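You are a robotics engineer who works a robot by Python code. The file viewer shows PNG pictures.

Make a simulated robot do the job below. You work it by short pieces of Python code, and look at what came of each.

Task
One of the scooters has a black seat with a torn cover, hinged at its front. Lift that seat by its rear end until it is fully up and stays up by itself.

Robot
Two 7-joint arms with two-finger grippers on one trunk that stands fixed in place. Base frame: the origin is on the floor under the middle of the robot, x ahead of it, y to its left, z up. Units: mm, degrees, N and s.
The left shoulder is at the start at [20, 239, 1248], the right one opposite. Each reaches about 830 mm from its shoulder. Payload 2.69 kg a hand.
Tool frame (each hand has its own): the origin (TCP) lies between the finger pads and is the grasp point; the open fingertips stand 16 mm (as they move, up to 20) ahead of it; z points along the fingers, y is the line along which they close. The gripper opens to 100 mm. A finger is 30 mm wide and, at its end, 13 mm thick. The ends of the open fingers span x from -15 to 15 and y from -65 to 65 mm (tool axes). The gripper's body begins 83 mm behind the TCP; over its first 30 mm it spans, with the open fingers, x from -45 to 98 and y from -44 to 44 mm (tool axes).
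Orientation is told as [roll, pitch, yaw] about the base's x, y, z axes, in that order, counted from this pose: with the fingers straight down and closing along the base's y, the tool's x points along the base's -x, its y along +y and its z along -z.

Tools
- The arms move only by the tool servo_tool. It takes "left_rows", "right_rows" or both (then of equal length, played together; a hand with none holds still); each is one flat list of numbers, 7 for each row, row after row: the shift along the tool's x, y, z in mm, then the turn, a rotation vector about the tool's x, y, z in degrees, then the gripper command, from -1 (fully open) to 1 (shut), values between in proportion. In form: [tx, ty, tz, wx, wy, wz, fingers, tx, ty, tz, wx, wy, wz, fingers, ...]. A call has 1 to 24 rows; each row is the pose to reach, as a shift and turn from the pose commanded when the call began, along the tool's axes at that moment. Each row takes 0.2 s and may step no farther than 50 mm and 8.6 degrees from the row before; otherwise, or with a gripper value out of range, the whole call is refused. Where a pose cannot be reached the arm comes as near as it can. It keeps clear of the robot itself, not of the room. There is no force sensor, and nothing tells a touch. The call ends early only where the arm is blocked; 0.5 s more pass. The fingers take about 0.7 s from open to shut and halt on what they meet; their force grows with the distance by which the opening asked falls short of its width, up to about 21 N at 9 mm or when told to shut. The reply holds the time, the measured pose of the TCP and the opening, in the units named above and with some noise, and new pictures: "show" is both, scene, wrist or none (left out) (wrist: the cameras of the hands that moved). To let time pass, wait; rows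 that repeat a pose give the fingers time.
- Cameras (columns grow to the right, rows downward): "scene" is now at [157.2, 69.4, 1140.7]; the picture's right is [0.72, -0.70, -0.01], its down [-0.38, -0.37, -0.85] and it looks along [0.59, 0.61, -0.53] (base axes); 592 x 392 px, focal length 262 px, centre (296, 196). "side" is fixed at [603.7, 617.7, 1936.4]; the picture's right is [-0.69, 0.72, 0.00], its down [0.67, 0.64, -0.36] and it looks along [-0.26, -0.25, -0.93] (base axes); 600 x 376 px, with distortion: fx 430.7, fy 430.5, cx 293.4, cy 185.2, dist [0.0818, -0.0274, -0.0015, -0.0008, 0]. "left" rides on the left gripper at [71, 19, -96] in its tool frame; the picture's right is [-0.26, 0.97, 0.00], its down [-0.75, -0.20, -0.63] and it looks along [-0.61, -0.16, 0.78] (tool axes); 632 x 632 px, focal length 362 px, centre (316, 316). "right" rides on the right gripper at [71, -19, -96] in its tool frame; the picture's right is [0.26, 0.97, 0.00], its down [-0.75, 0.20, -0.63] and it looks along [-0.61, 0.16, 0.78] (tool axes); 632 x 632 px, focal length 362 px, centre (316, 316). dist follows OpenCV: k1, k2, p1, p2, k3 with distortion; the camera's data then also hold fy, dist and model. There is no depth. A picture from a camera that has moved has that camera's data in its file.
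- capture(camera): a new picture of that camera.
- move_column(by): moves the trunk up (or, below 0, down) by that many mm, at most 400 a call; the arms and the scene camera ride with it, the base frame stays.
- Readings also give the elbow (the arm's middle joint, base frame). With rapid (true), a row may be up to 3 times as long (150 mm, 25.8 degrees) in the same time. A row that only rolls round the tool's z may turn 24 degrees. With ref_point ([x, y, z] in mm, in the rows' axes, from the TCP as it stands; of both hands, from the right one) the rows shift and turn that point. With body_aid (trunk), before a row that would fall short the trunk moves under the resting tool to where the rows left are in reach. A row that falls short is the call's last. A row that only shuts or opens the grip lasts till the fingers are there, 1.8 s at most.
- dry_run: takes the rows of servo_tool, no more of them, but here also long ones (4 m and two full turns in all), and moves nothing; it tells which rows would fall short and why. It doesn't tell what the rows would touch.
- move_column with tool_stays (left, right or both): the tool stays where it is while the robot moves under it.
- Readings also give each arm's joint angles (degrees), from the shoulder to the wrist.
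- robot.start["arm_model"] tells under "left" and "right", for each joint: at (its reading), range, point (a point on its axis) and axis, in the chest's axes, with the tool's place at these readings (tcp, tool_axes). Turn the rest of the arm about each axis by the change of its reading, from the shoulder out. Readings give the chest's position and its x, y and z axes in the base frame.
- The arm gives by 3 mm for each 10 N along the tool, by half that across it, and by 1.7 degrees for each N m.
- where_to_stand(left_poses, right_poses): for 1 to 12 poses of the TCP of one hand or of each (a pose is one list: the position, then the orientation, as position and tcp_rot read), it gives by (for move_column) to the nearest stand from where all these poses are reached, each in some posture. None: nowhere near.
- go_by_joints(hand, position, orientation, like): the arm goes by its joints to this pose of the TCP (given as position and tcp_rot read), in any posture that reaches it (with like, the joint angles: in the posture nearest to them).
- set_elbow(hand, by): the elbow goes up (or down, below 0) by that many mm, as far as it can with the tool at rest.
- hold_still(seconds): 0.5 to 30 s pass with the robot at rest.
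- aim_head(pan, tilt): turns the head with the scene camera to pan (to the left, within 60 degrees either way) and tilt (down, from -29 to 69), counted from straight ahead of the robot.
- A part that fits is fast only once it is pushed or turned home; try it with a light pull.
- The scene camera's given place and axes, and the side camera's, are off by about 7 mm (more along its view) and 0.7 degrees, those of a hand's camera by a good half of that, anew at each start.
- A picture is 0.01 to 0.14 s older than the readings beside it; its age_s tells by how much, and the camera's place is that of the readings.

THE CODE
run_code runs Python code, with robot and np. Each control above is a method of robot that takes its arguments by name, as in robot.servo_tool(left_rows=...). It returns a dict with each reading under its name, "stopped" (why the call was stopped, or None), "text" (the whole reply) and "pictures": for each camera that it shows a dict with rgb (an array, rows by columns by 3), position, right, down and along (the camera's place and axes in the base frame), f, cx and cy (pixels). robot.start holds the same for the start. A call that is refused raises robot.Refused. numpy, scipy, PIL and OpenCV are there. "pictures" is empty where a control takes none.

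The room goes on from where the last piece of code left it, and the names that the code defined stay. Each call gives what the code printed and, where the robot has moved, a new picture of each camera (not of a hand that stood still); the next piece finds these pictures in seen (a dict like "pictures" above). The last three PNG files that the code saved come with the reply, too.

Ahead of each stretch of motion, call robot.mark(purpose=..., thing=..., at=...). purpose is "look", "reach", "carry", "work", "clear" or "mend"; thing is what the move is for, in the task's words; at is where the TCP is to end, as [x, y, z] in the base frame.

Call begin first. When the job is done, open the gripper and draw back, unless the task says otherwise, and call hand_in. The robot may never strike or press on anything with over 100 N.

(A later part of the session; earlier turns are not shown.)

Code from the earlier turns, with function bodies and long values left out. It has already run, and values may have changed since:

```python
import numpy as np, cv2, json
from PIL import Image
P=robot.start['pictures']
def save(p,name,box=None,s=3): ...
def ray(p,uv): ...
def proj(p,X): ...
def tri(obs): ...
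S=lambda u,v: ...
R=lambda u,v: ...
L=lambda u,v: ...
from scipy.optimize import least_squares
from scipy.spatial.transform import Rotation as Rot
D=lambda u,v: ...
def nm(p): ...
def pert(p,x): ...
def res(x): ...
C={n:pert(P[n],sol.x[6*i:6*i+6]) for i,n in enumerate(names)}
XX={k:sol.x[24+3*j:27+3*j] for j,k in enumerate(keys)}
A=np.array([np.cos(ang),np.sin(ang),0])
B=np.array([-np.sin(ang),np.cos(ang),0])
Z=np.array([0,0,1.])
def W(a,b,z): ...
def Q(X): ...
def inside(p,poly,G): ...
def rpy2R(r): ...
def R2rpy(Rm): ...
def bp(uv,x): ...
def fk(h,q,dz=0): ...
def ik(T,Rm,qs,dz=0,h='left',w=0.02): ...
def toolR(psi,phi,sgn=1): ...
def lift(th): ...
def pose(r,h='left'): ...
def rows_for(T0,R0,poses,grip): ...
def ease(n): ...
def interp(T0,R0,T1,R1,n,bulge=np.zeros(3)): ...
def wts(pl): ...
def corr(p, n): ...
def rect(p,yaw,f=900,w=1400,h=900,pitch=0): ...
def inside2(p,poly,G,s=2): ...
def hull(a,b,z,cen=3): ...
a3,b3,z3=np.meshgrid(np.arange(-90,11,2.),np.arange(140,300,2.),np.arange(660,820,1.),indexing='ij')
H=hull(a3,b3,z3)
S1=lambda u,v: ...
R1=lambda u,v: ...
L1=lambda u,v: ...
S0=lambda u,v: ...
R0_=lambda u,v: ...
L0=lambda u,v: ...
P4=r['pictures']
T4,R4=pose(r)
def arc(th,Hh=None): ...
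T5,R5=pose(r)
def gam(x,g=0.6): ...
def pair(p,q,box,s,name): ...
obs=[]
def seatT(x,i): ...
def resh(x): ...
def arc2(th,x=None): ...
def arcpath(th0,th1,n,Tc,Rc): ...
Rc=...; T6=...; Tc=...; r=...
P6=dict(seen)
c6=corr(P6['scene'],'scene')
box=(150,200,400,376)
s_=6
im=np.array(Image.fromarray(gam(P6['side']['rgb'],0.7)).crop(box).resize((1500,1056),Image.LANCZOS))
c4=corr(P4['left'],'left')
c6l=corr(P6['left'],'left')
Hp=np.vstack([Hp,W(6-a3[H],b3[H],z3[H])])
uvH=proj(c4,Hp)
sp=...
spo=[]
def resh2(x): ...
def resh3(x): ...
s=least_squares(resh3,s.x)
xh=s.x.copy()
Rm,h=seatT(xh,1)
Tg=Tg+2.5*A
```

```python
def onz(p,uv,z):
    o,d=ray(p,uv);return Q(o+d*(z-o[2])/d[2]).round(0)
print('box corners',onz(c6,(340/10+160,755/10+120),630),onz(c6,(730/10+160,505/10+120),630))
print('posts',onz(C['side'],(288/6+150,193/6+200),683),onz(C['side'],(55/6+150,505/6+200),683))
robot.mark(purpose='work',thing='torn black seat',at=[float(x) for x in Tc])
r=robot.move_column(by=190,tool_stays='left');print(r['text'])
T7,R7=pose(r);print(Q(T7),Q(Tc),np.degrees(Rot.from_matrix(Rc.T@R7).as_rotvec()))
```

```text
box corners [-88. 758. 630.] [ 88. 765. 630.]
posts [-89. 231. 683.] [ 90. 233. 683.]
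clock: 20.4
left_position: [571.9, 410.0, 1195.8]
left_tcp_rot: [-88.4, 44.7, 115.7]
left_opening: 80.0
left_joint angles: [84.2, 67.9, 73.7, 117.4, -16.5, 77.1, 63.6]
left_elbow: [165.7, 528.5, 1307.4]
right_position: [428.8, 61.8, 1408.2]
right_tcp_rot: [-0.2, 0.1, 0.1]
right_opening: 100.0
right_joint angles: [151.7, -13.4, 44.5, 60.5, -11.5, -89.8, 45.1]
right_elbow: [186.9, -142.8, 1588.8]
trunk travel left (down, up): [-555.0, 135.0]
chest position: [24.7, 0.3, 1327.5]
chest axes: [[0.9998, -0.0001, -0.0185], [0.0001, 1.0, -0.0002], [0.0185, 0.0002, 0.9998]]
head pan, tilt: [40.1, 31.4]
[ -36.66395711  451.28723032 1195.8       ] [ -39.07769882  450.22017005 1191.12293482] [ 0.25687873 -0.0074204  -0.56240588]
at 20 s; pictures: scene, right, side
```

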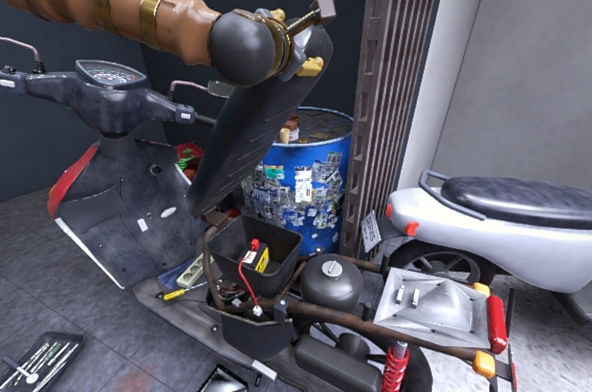

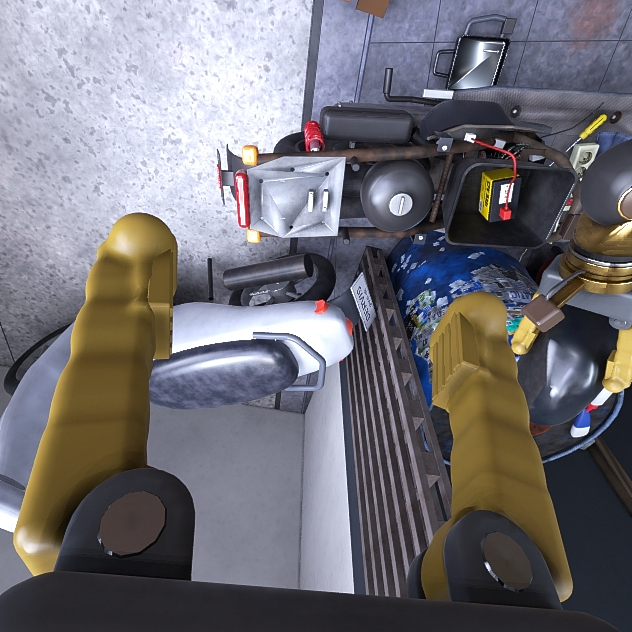

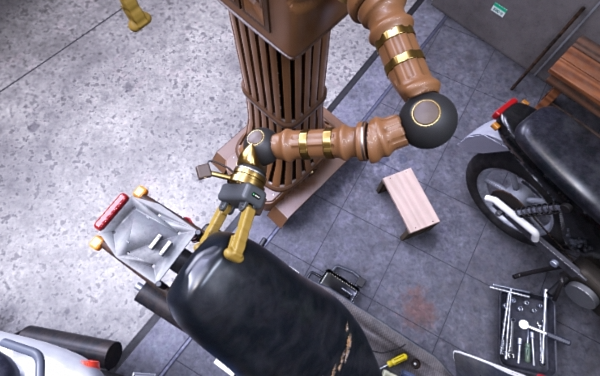

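```python
P7=dict(seen)
def resh4(x):
    r=resh2(x);r[-5:-3]=0;r[-3]=x[6];r[-2]=x[2]/0.4;r[-1]=x[3]/0.4;return r
s=least_squares(resh4,s.x);print(s.x.round(1),s.fun.round(1));print(np.sqrt(np.diag(np.linalg.inv(s.jac.T@s.jac))).round(1))
xh=s.x.copy();th6=xh[5];Rm,h=seatT(xh,1)
Tc,Rc=T7.copy(),R7.copy()
Tg=h+Rm.T@(T7-h);Rg=Rm.T@R7;print(Q(Tg),Q(arc2(87)[0]))
c7=corr(P7['scene'],'scene')
box=(170,170,270,270);s_=10
im=np.array(Image.fromarray(gam(P7['scene']['rgb'],0.5)).crop(box).resize((1000,1000),Image.LANCZOS))
for b,z,col in((xh[0],xh[1],(255,0,0)),(814,677,(0,255,0))):
    for a in(-40,-20,0,20,40):
        u=(proj(c7,W(a,b,z))[0]-box[:2])*s_;cv2.circle(im,(int(u[0]),int(u[1])),4,col,-1)
Image.fromarray(im).save('a.png')
print(robot.dry_run(left_rows=rows_for(Tc,Rc,[arc2(t) for t in(50,55,60,65,70,75,78,80,82,84,85,86,87,88,89)],1))['text'])
```

```text
[ 8.616e+02  6.473e+02 -2.000e-01  1.000e-01  1.280e+01  4.560e+01
  0.000e+00] [-0.3 -0.3  0.4  0.9  0.4  0.3  0.1  0.3  0.5 -1.1  0.7  0.6  1.   0.6
  0.4 -0.8  1.2 -0.9  1.4 -0.4  0.   0.4 -0.7 -0.4 -0.  -0.  -0.4 -0.5
 -0.3  0.   0.   0.  -0.6  0.2]
[2.6 1.4 0.3 0.2 0.2 0.2 1. ]
[-37.2264446  182.66280307 737.72356421] [ -34.85379065  916.50797593 1330.18448831]
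left hand would fall short: row 14, 15 (row 14: the arm is stretched; short by 10.0 mm and 1.0 degrees; no clear posture reaches the last pose from here; with body_aid the robot looks for a place from which the rows are in reach)
at 20 s; pictures: scene, side, a.png
```

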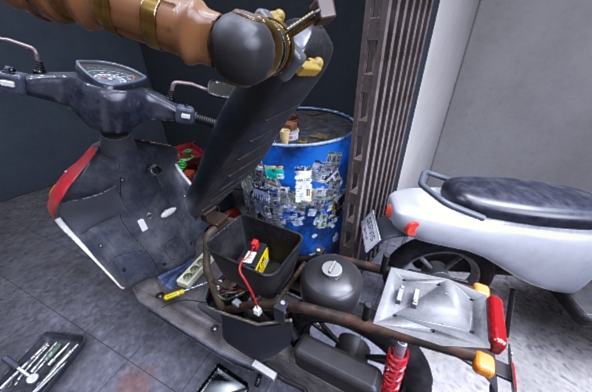

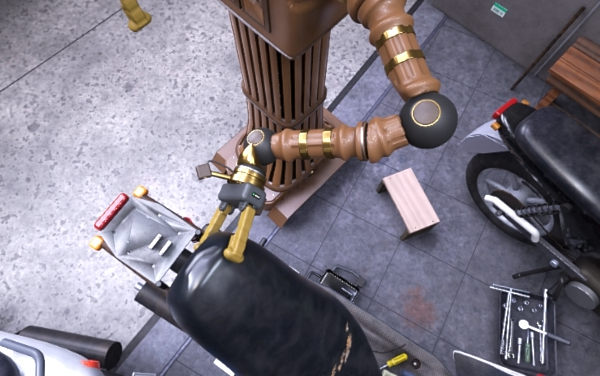

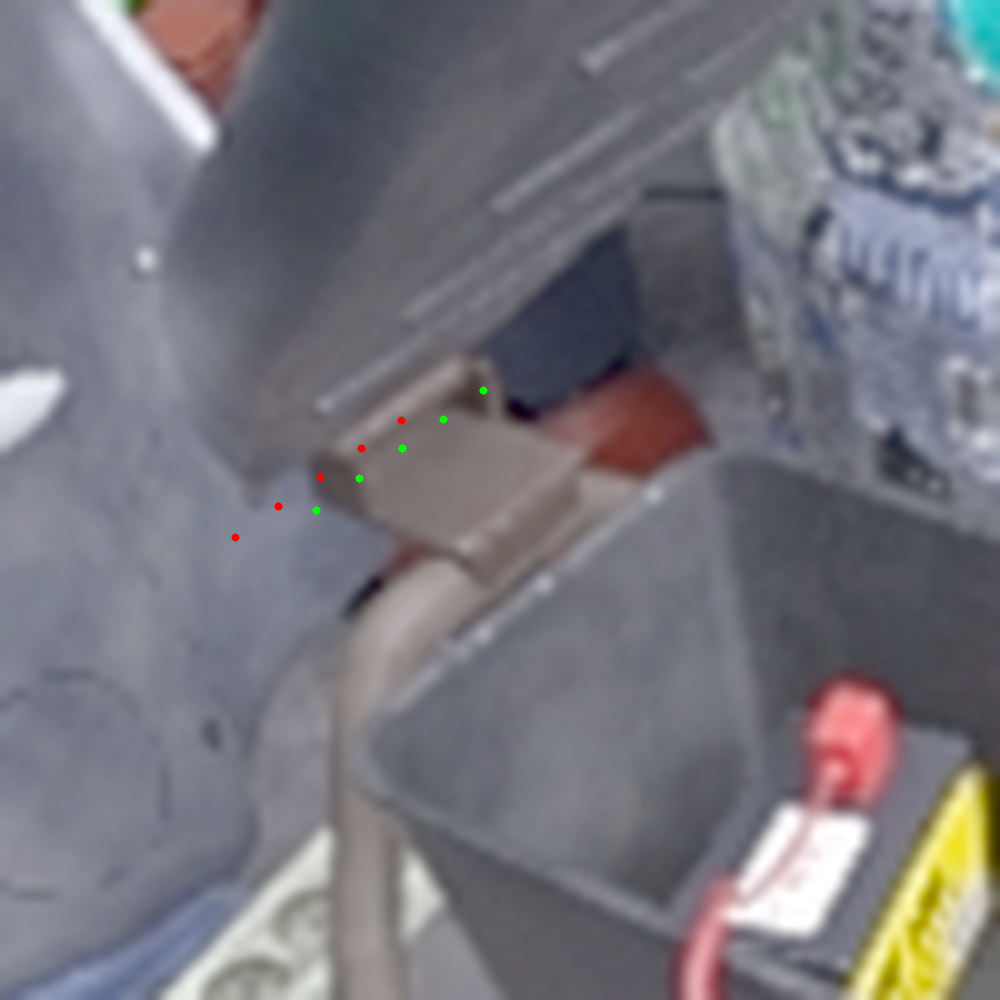

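```python
def state(r,th):
    T,Rr=pose(r);Tt,Rt_=arc2(th);Rm,h=seatT(np.r_[xh[:4],th],0)
    rad=Tt-h;rad-=A*(rad@A);rad/=np.linalg.norm(rad);tan=np.cross(-A,rad)
    d=T-Tt
    return np.r_[d@tan,d@rad,d@A,np.degrees(Rot.from_matrix(Rt_.T@Rr).as_rotvec()),r['left_opening']]
robot.mark(purpose='work',thing='torn black seat',at=[float(x) for x in arc2(86)[0]])
path=[arc2(th6+(59-th6)*s_) for s_ in ease(8)]
r=robot.servo_tool(left_rows=rows_for(Tc,Rc,path,1));Tc,Rc=path[-1];th=59.
log=[state(r,th)];print(th,log[-1].round(1),r['stopped'])
def step_to(thmax,d=1.6):
    global th,Tc,Rc,r
    while th<thmax-1e-6:
        t1=min(th+d,thmax);path=[arc2((th+t1)/2),arc2(t1)]
        r=robot.servo_tool(left_rows=rows_for(Tc,Rc,path,1));Tc,Rc=path[-1];th=t1
        s1=state(r,th);base=np.median(np.array(log[-3:]),0);log.append(s1);print(round(th,1),s1.round(1),r['stopped'],r['clock'])
        if r['stopped'] or s1[0]<base[0]-2.5 or s1[6]>base[6]+1.5 or s1[6]<base[6]-3 or abs(s1[3]-base[3])>1.2: print('change');break
if not r['stopped'] and log[-1][0]>-5 and 76<log[-1][6]<82: step_to(75)
```

```text
59.0 [ 0.3  2.  -1.6 -0.9  0.2  0.6 79.2] None
60.6 [-1.3  1.5 -2.4 -0.8  0.3  0.7 79.2] None 23.4
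62.2 [-1.8  2.8 -2.8 -0.9  0.3  0.6 79.2] None 24.4
63.8 [-1.3  2.9 -3.4 -0.8  0.2  0.6 79.2] None 25.2
65.4 [-1.2  3.7 -2.2 -1.1  0.2  0.7 79.2] None 26.0
67.0 [-1.8  4.2 -2.4 -1.   0.1  0.7 79.2] None 27.0
68.6 [-1.4  4.2 -3.9 -1.   0.3  0.7 79.2] None 28.0
70.2 [-3.2  2.7 -2.7 -1.2  0.3  0.8 79.2] None 28.8
71.8 [-3.7  4.1 -2.5 -1.1  0.1  0.7 79.2] None 29.6
73.4 [-3.9  2.9 -2.2 -0.9  0.3  0.6 79.2] None 30.6
75.0 [-2.1  5.4 -4.4 -0.6  0.3  0.7 78.7] None 31.4
at 31 s; pictures: scene, left, side
```

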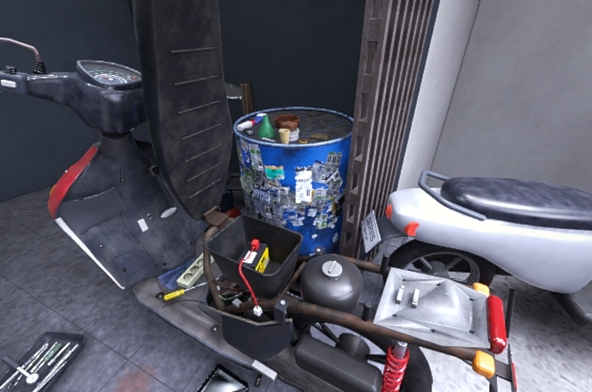

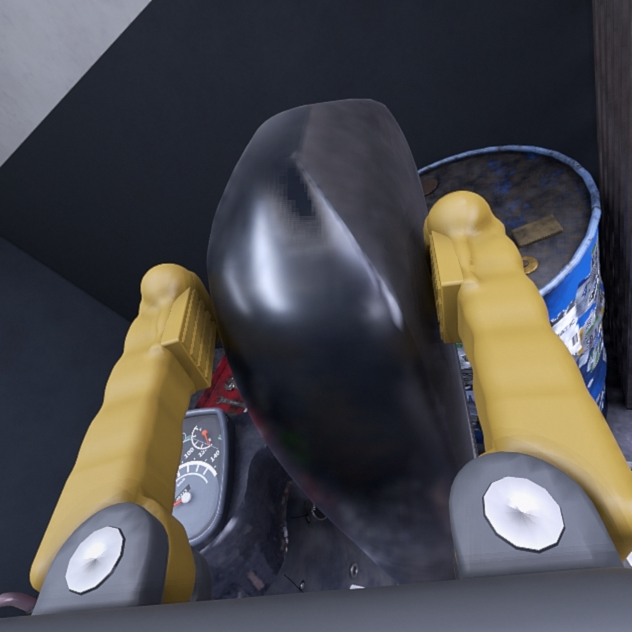

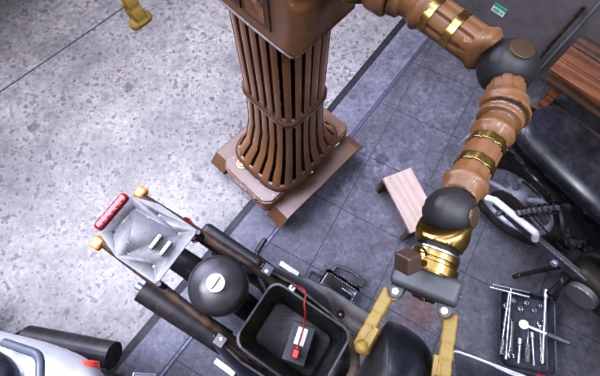

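```python
P8=dict(seen)
step_to(84.6)
print(r['text'])
```

```text
76.6 [-2.7  4.9 -4.2 -0.4  0.3  0.7 78.7] None 32.5
78.2 [-1.4  5.5 -3.6 -0.5  0.   0.5 78.7] None 33.3
79.8 [-0.2  5.7 -4.4 -0.5 -0.   0.4 78.7] None 34.4
81.4 [-1.   5.3 -3.4 -0.4  0.1  0.5 78.7] None 35.3
83.0 [-0.1  6.2 -3.6 -0.4  0.   0.5 78.4] None 36.1
84.6 [-1.3  6.2 -5.  -0.9  0.1  0.6 78.4] None 37.0
clock: 37.0
left_position: [485.5, 836.9, 1338.1]
left_tcp_rot: [-37.8, 77.9, 161.5]
left_opening: 78.4
left_joint angles: [101.2, 87.6, 89.7, 49.2, 131.5, 25.5, -55.4]
left_elbow: [62.0, 560.1, 1334.4]
right_position: [426.6, 62.4, 1408.0]
right_tcp_rot: [-0.3, 0.0, 0.1]
right_opening: 100.0
right_joint angles: [151.7, -13.4, 44.5, 60.3, -11.5, -89.8, 45.1]
right_elbow: [186.9, -142.8, 1588.8]
left joints allow a turn about the tool's z of: [120.0, -230.0]
trunk travel left (down, up): [-555.0, 135.0]
chest position: [20.6, 1.5, 1327.0]
chest axes: [[0.9999, 0.0, -0.0164], [0.0, 1.0, 0.0002], [0.0164, -0.0002, 0.9999]]
head pan, tilt: [40.1, 31.4]
at 37 s; pictures: scene, left, side
```

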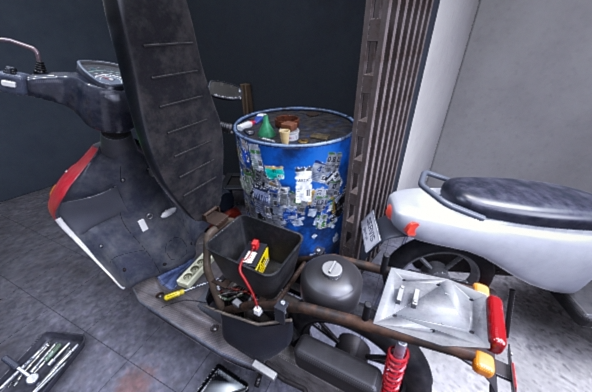

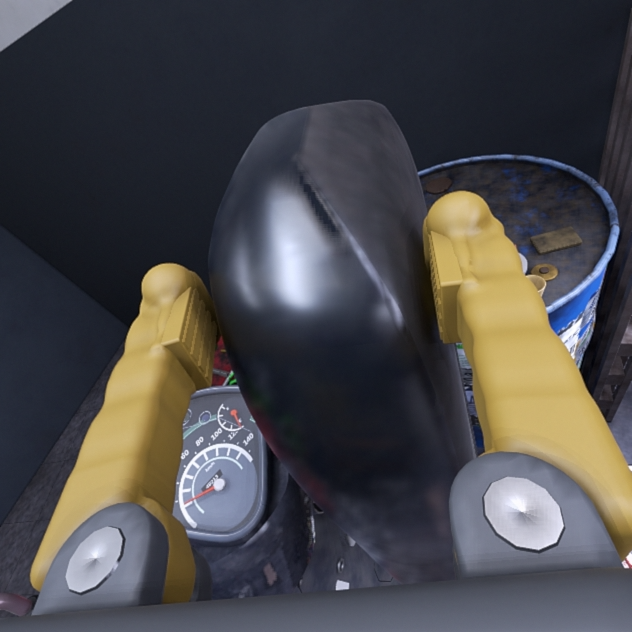

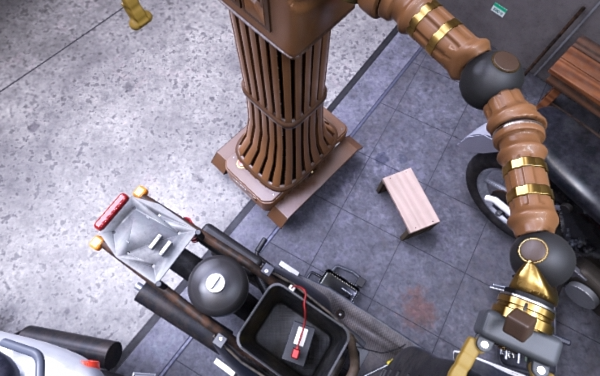

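```python
P9=dict(seen)
def arc3(t,g,extra=np.zeros(3)):
    T,Rm=arc2(t);piv=T-39*Rm[:,1]-5*Rm[:,2]   # far pad
    Y=Rot.from_rotvec(Z*np.radians(g)).as_matrix()
    return piv+Y@(T-piv)+extra,Y@Rm
print(Q(Tc),Rc.T@A,Rc.T@B)
for t in(86.2,87,88,89,90,91,92):
    out=[]
    for g in(0,5,10,15,20,25,30):
        q,e=ik(*arc3(t,g),np.array(r['left_joint angles']),80);out.append((g,int(e),int(q[3])))
    print(t,out)
print(robot.dry_run(left_rows=rows_for(Tc,Rc,[arc3(t,g) for t,g in((86.2,2),(87,5),(88,10),(89,17),(90,24),(90.5,28))],1))['text'])
```

```text
[ -34.97789177  887.86381706 1331.8786845 ] [0.1825566  0.14941297 0.97177613] [-0.09208758 -0.98144236  0.16819863]
86.2 [(0, 0, 38), (5, 0, 44), (10, 0, 48), (15, 0, 51), (20, 0, 53), (25, 0, 53), (30, 0, 53)]
87 [(0, 0, 30), (5, 0, 38), (10, 0, 43), (15, 0, 47), (20, 0, 49), (25, 0, 49), (30, 0, 49)]
88 [(0, 0, 11), (5, 0, 29), (10, 0, 36), (15, 0, 40), (20, 0, 43), (25, 0, 44), (30, 0, 44)]
89 [(0, 8, 11), (5, 1, 11), (10, 0, 26), (15, 0, 33), (20, 0, 36), (25, 0, 38), (30, 0, 38)]
90 [(0, 16, 10), (5, 9, 10), (10, 3, 11), (15, 0, 20), (20, 0, 27), (25, 0, 29), (30, 0, 29)]
91 [(0, 24, 10), (5, 17, 10), (10, 11, 10), (15, 6, 11), (20, 2, 11), (25, 0, 11), (30, 0, 9)]
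92 [(0, 32, 10), (5, 25, 10), (10, 19, 10), (15, 14, 10), (20, 11, 10), (25, 9, 10), (30, 8, 10)]
left hand would fall short: row 6 (row 6: the arm is stretched; short by 8.0 mm and 4.0 degrees; no clear posture reaches the last pose from here; with body_aid the robot looks for a place from which the rows are in reach)
at 37 s; pictures: scene, side
```

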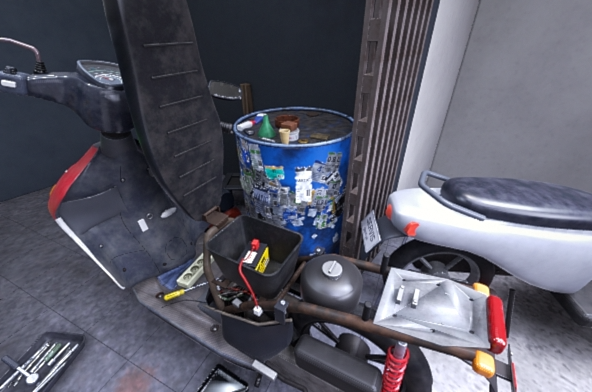

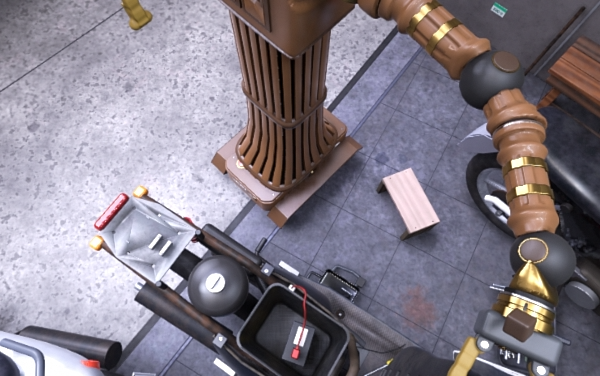

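```python
step_to(86.2)
Pa=robot.capture(camera='left')['pictures']['left']
if log[-1][0]>-4 and log[-1][6]<80:
    gs=[-0.5,-0.65,-0.8,-0.9,-1,-1]
    r=robot.servo_tool(left_rows=sum([[0,0,0,0,0,0,g] for g in gs],[]),show='both');print(state(r,th).round(1),r['stopped'])
    Pb=r['pictures']['left'];pair(Pa,Pb,(0,60,632,600),1,'a.png')
```

```text
86.2 [-17.8   6.1  -2.1  -3.   -0.7   0.9  78.8] None 38.2
change
at 38 s; pictures: scene, right, left, side
```

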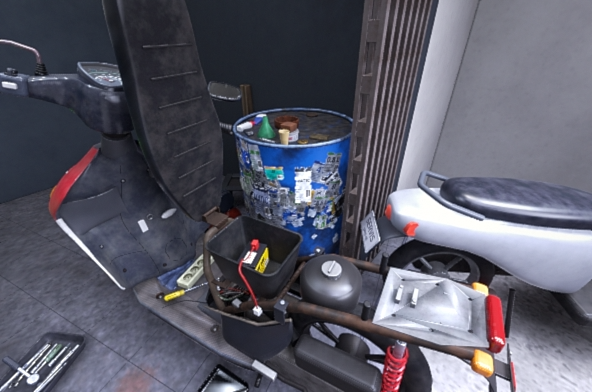

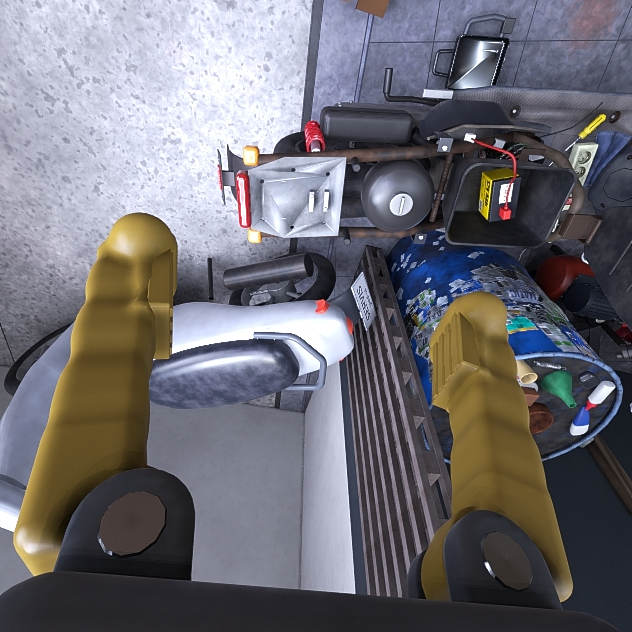

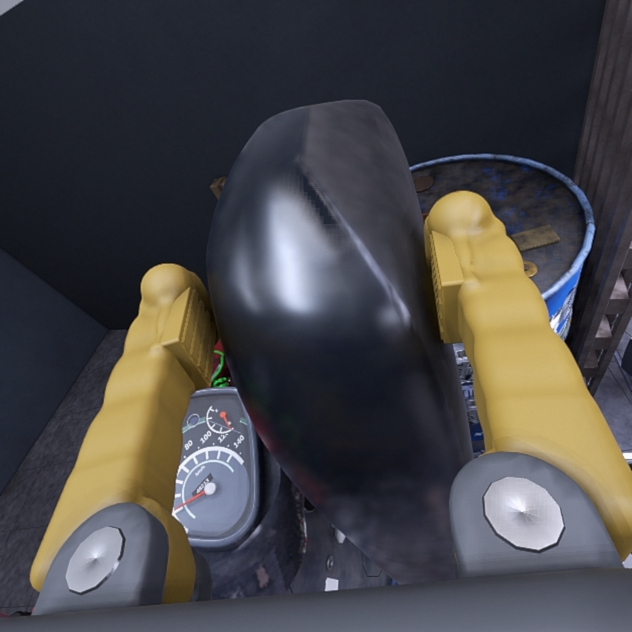

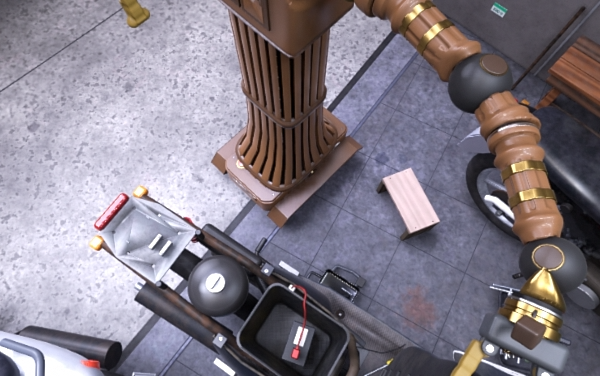

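```python
print(r['text']);P10=dict(seen)
print(Q(pose(r)[0]),Q(Tc))
pair(P9['scene'],P10['scene'],(80,0,280,260),4,'a.png')
pair(P9['side'],P10['side'],(340,270,580,376),3,'b.png')
```

```text
clock: 38.2
left_position: [487.9, 840.2, 1338.1]
left_tcp_rot: [-27.9, 77.8, 169.1]
left_opening: 78.8
left_joint angles: [99.9, 83.5, 91.6, 39.3, 138.6, 32.7, -62.6]
left_elbow: [87.1, 555.9, 1339.1]
right_position: [425.0, 57.1, 1408.4]
right_tcp_rot: [-0.1, -0.1, 0.0]
right_opening: 100.0
right_joint angles: [151.7, -13.5, 44.5, 60.3, -11.5, -89.9, 45.1]
right_elbow: [186.9, -142.8, 1588.8]
left joints allow a turn about the tool's z of: [110.0, -240.0]
trunk travel left (down, up): [-555.0, 135.0]
chest position: [21.5, -5.2, 1328.6]
chest axes: [[0.9999, 0.0, -0.0161], [0.0001, 1.0, 0.0043], [0.0161, -0.0043, 0.9999]]
head pan, tilt: [40.1, 31.4]
[ -37.03461071  889.61120025 1338.1       ] [ -34.89529192  906.96811929 1330.88252347]
at 38 s; pictures: a.png, b.png
```

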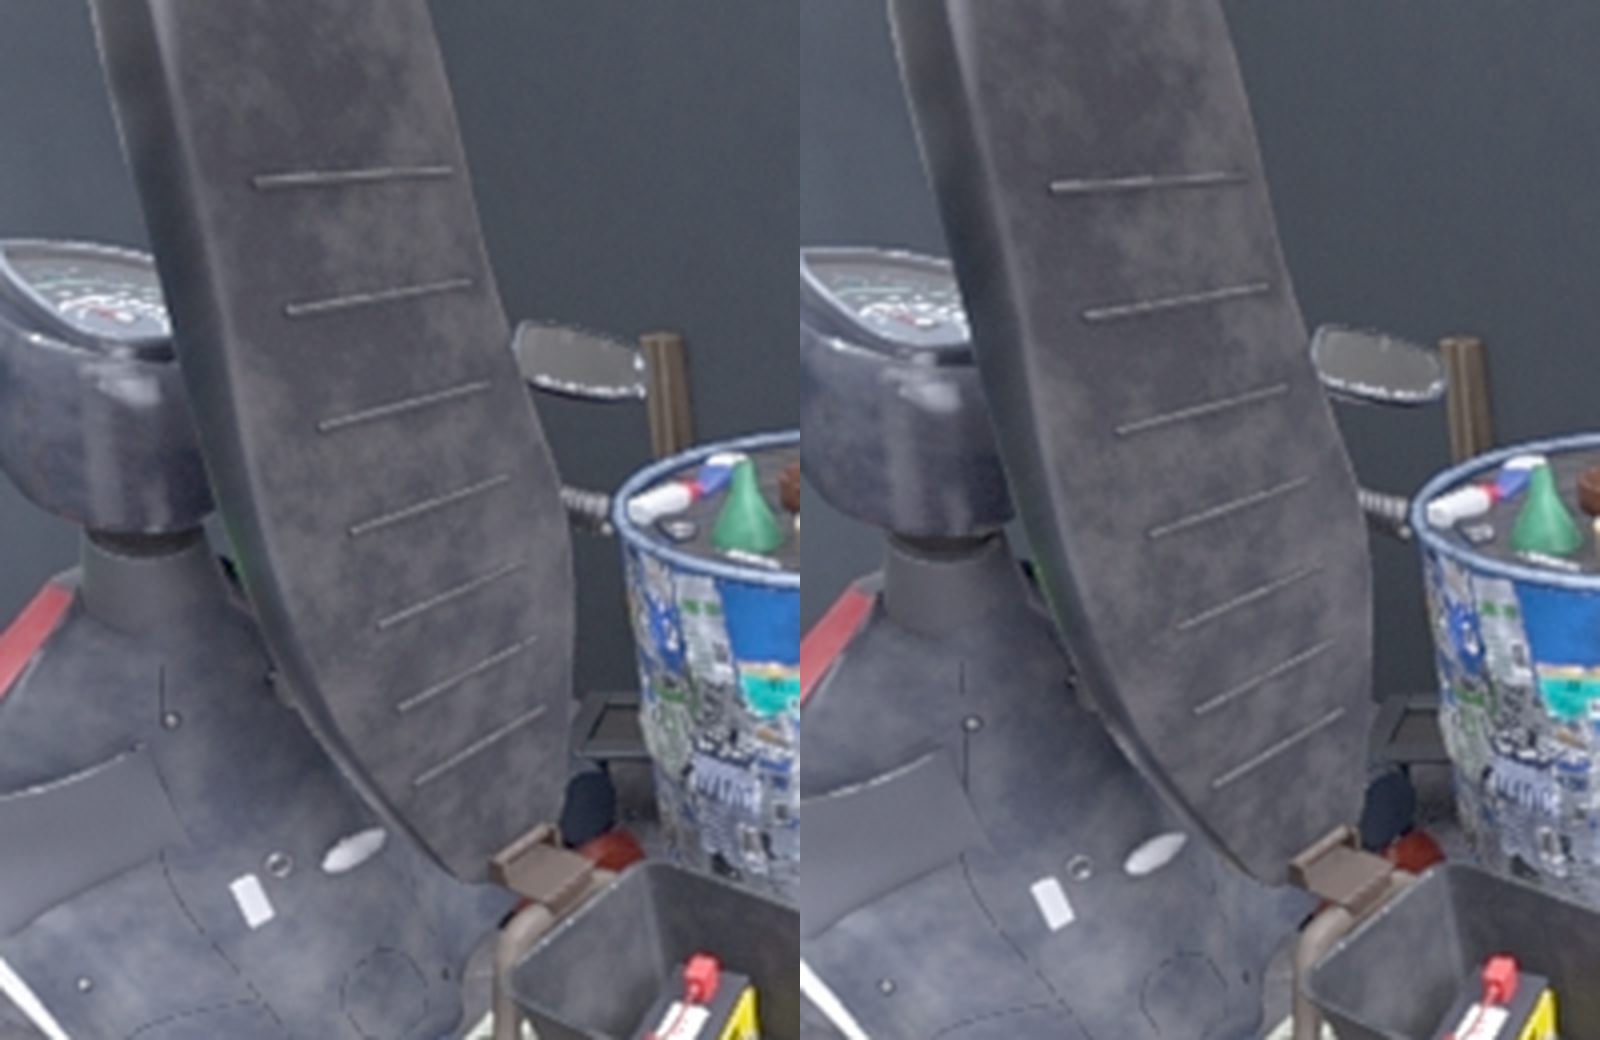

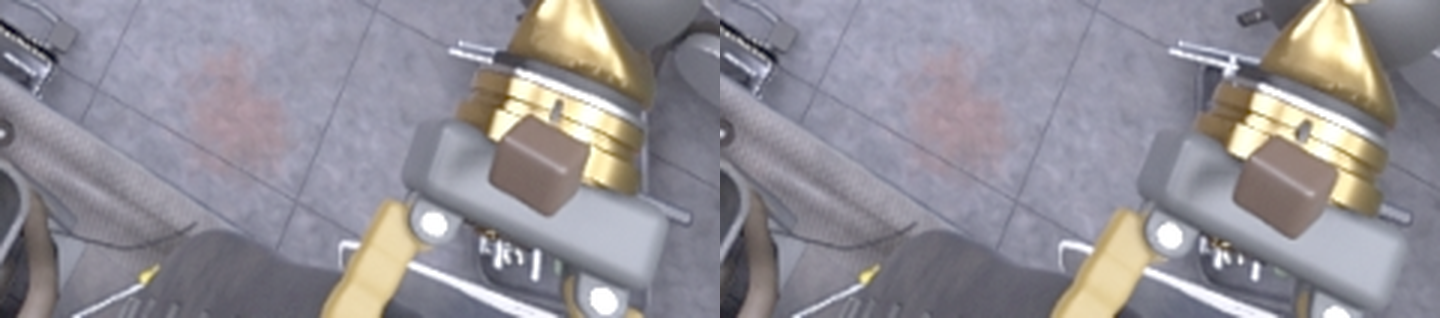

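```python
path=[arc2(t) for t in(85.7,85.1,84.8,84.8,84.8)]
robot.mark(purpose='clear',thing='torn black seat',at=[float(x) for x in path[-1][0]])
r=robot.servo_tool(left_rows=rows_for(Tc,Rc,path,[1,1,-0.5,-0.8,-1]),show='both');Tc,Rc=path[-1];th=84.8
print(state(r,th).round(1),r['stopped']);print(r['text'])
```

```text
[-0.3  3.3 -0.5  0.1  0.   0.9 99.5] None
clock: 39.8
left_position: [489.3, 841.0, 1335.1]
left_tcp_rot: [-38.6, 77.8, 161.6]
left_opening: 99.5
left_joint angles: [100.6, 86.8, 89.3, 47.8, 133.1, 24.8, -56.7]
left_elbow: [68.1, 561.6, 1336.1]
right_position: [425.1, 61.1, 1407.9]
right_tcp_rot: [-0.2, 0.1, 0.0]
right_opening: 100.0
right_joint angles: [151.7, -13.4, 44.5, 60.3, -11.5, -89.8, 45.1]
right_elbow: [186.9, -142.8, 1588.8]
left joints allow a turn about the tool's z of: [110.0, -240.0]
trunk travel left (down, up): [-555.0, 135.0]
chest position: [22.4, -0.4, 1327.9]
chest axes: [[0.9999, 0.0, -0.017], [0.0, 1.0, 0.0002], [0.017, -0.0002, 0.9999]]
head pan, tilt: [40.1, 31.4]
at 40 s; pictures: scene, right, left, side
```

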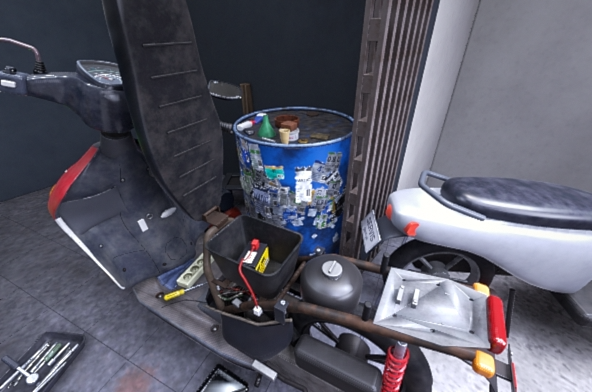

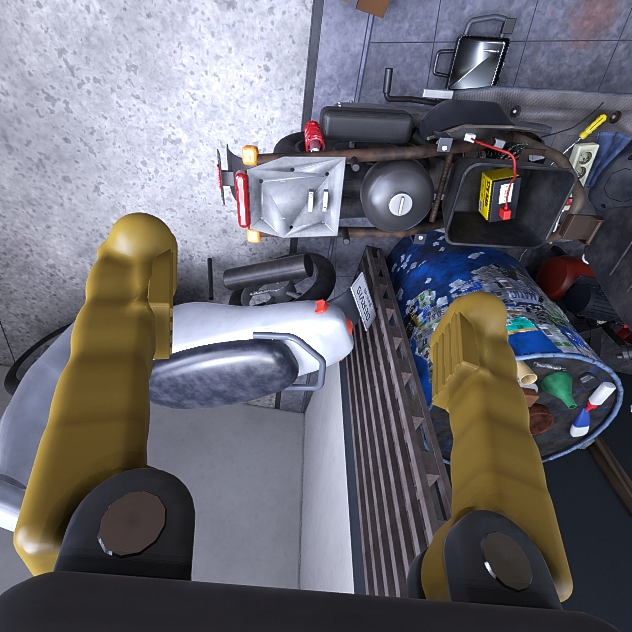

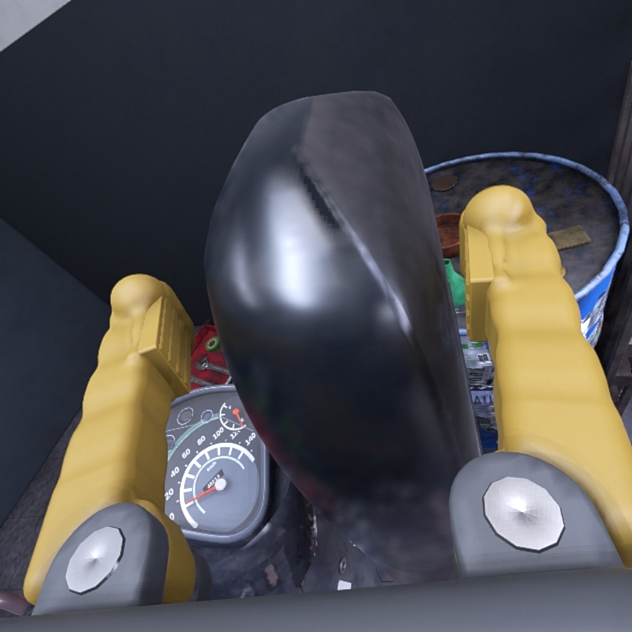

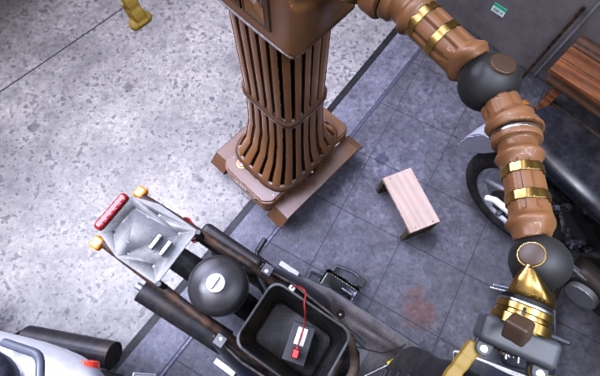

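```python
import time
P11=dict(seen);time.sleep(2.0)
Pa=robot.capture(camera='left')['pictures']['left']
def shift(p,q,box):
    a,b=[cv2.cvtColor(x['rgb'],cv2.COLOR_RGB2GRAY)[box[1]:box[3],box[0]:box[2]].astype(np.float32) for x in(p,q)]
    return np.round(cv2.phaseCorrelate(a,b,cv2.createHanningWindow(a.shape[::-1],cv2.CV_32F))[0],2)
sh=shift(P11['left'],Pa,(200,70,430,330));print('creep px',sh)
if np.abs(sh).max()<3:
    Te=Tc-150*Rc[:,2]-20*B
    path=[(Tc-150*s_*Rc[:,2]-20*B*s_**3,Rc) for s_ in ease(8)]
    rows=rows_for(Tc,Rc,path,-1);d=robot.dry_run(left_rows=rows)['text'];print(d)
    if 'every row' in d:
        robot.mark(purpose='clear',thing='torn black seat',at=[float(x) for x in Te])
        r=robot.servo_tool(left_rows=rows,show='both');Tc,Rc=path[-1];print(r['text'])
```

```text
creep px [-0.02  0.02]
every row is in reach
clock: 42.6
left_position: [353.7, 769.0, 1359.7]
left_tcp_rot: [-38.3, 78.0, 161.9]
left_opening: 99.5
left_joint angles: [95.1, 117.3, 99.9, 90.6, 103.8, 24.0, -23.0]
left_elbow: [-100.1, 538.4, 1323.8]
right_position: [425.3, 61.5, 1407.9]
right_tcp_rot: [-0.2, 0.1, 0.0]
right_opening: 100.0
right_joint angles: [151.6, -13.3, 44.8, 60.4, -11.8, -89.8, 45.2]
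right_elbow: [186.9, -142.8, 1588.8]
left joints allow a turn about the tool's z of: [150.0, -230.0]
trunk travel left (down, up): [-555.0, 135.0]
chest position: [22.4, -0.0, 1328.2]
chest axes: [[0.9999, 0.0, -0.0171], [0.0, 1.0, -0.0002], [0.0171, 0.0002, 0.9999]]
head pan, tilt: [40.1, 31.4]
at 43 s; pictures: scene, left, side
```

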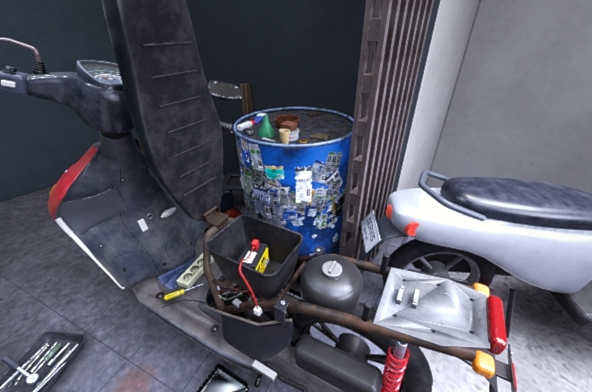

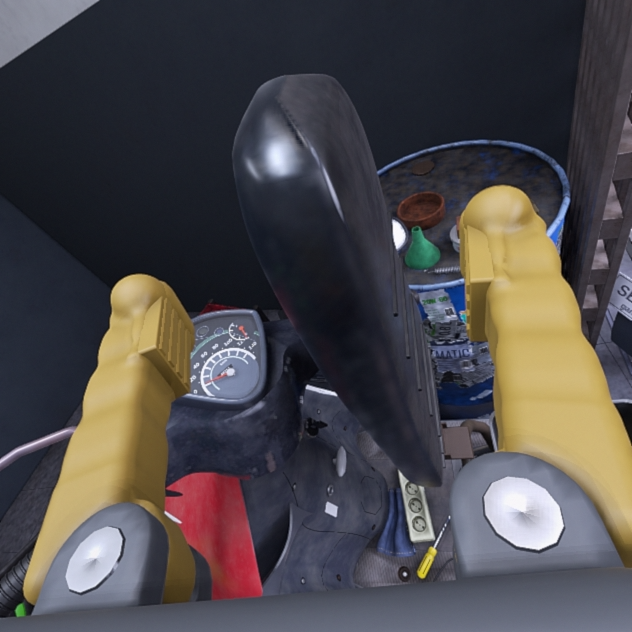

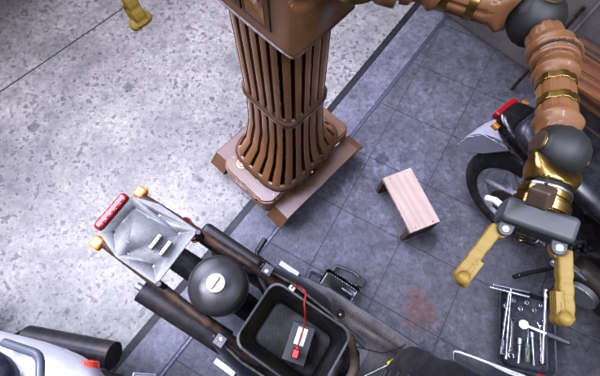

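```python
P12=dict(seen);time.sleep(3.0)
Ps=robot.capture(camera='side')['pictures']['side'];Pl=robot.capture(camera='left')['pictures']['left'];Pn=robot.capture(camera='scene')['pictures']['scene']
print('hand cam creep',shift(P12['left'],Pl,(220,60,390,260)))
print('side: vs pressed at stop',shift(P10['side'],Ps,(385,340,445,376)))
print('scene: vs released',shift(P11['scene'],Pn,(135,20,200,130)))
print('scooter tail vs start',shift(P['side'],Ps,(85,180,145,255)))
Image.fromarray(np.vstack([P['side']['rgb'],Ps['rgb']])).resize((1200,1504)).save('a.png')
```

```text
hand cam creep [0.06 0.05]
side: vs pressed at stop [ 0.02 -0.05]
scene: vs released [0.06 0.04]
scooter tail vs start [-0.02  0.51]
at 43 s; pictures: a.png
```

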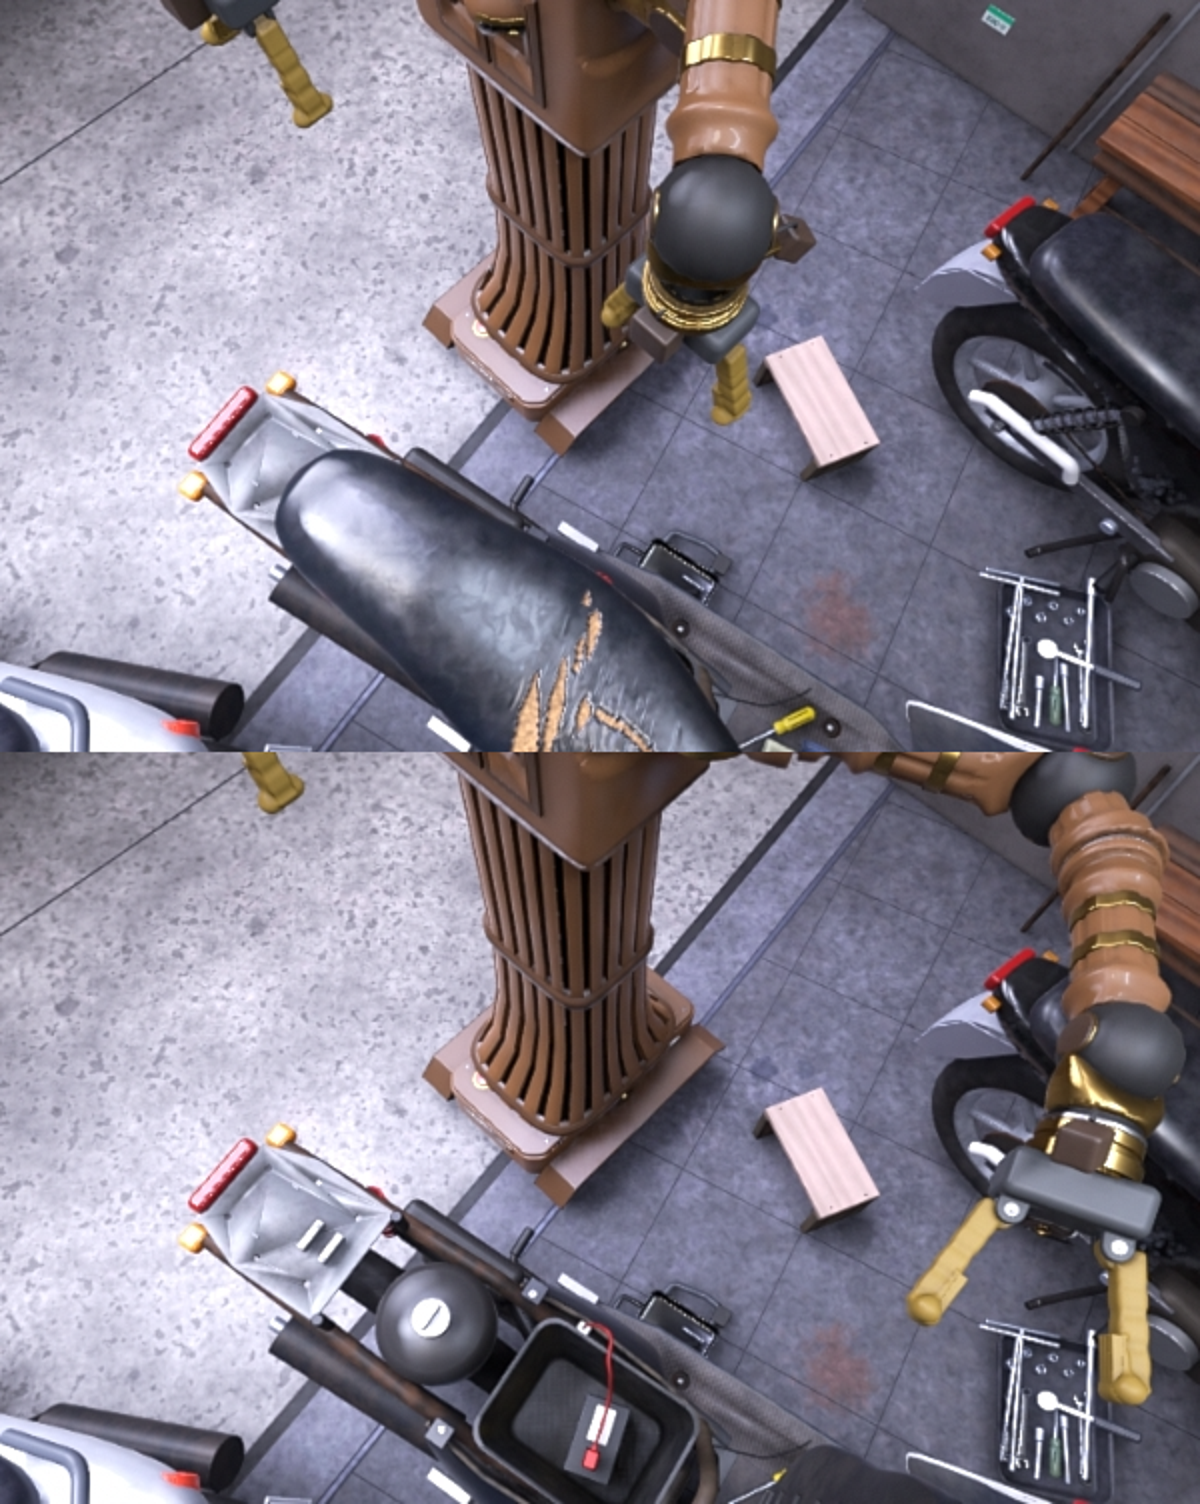

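Request:
hand_in()

```text
Handed in.
```

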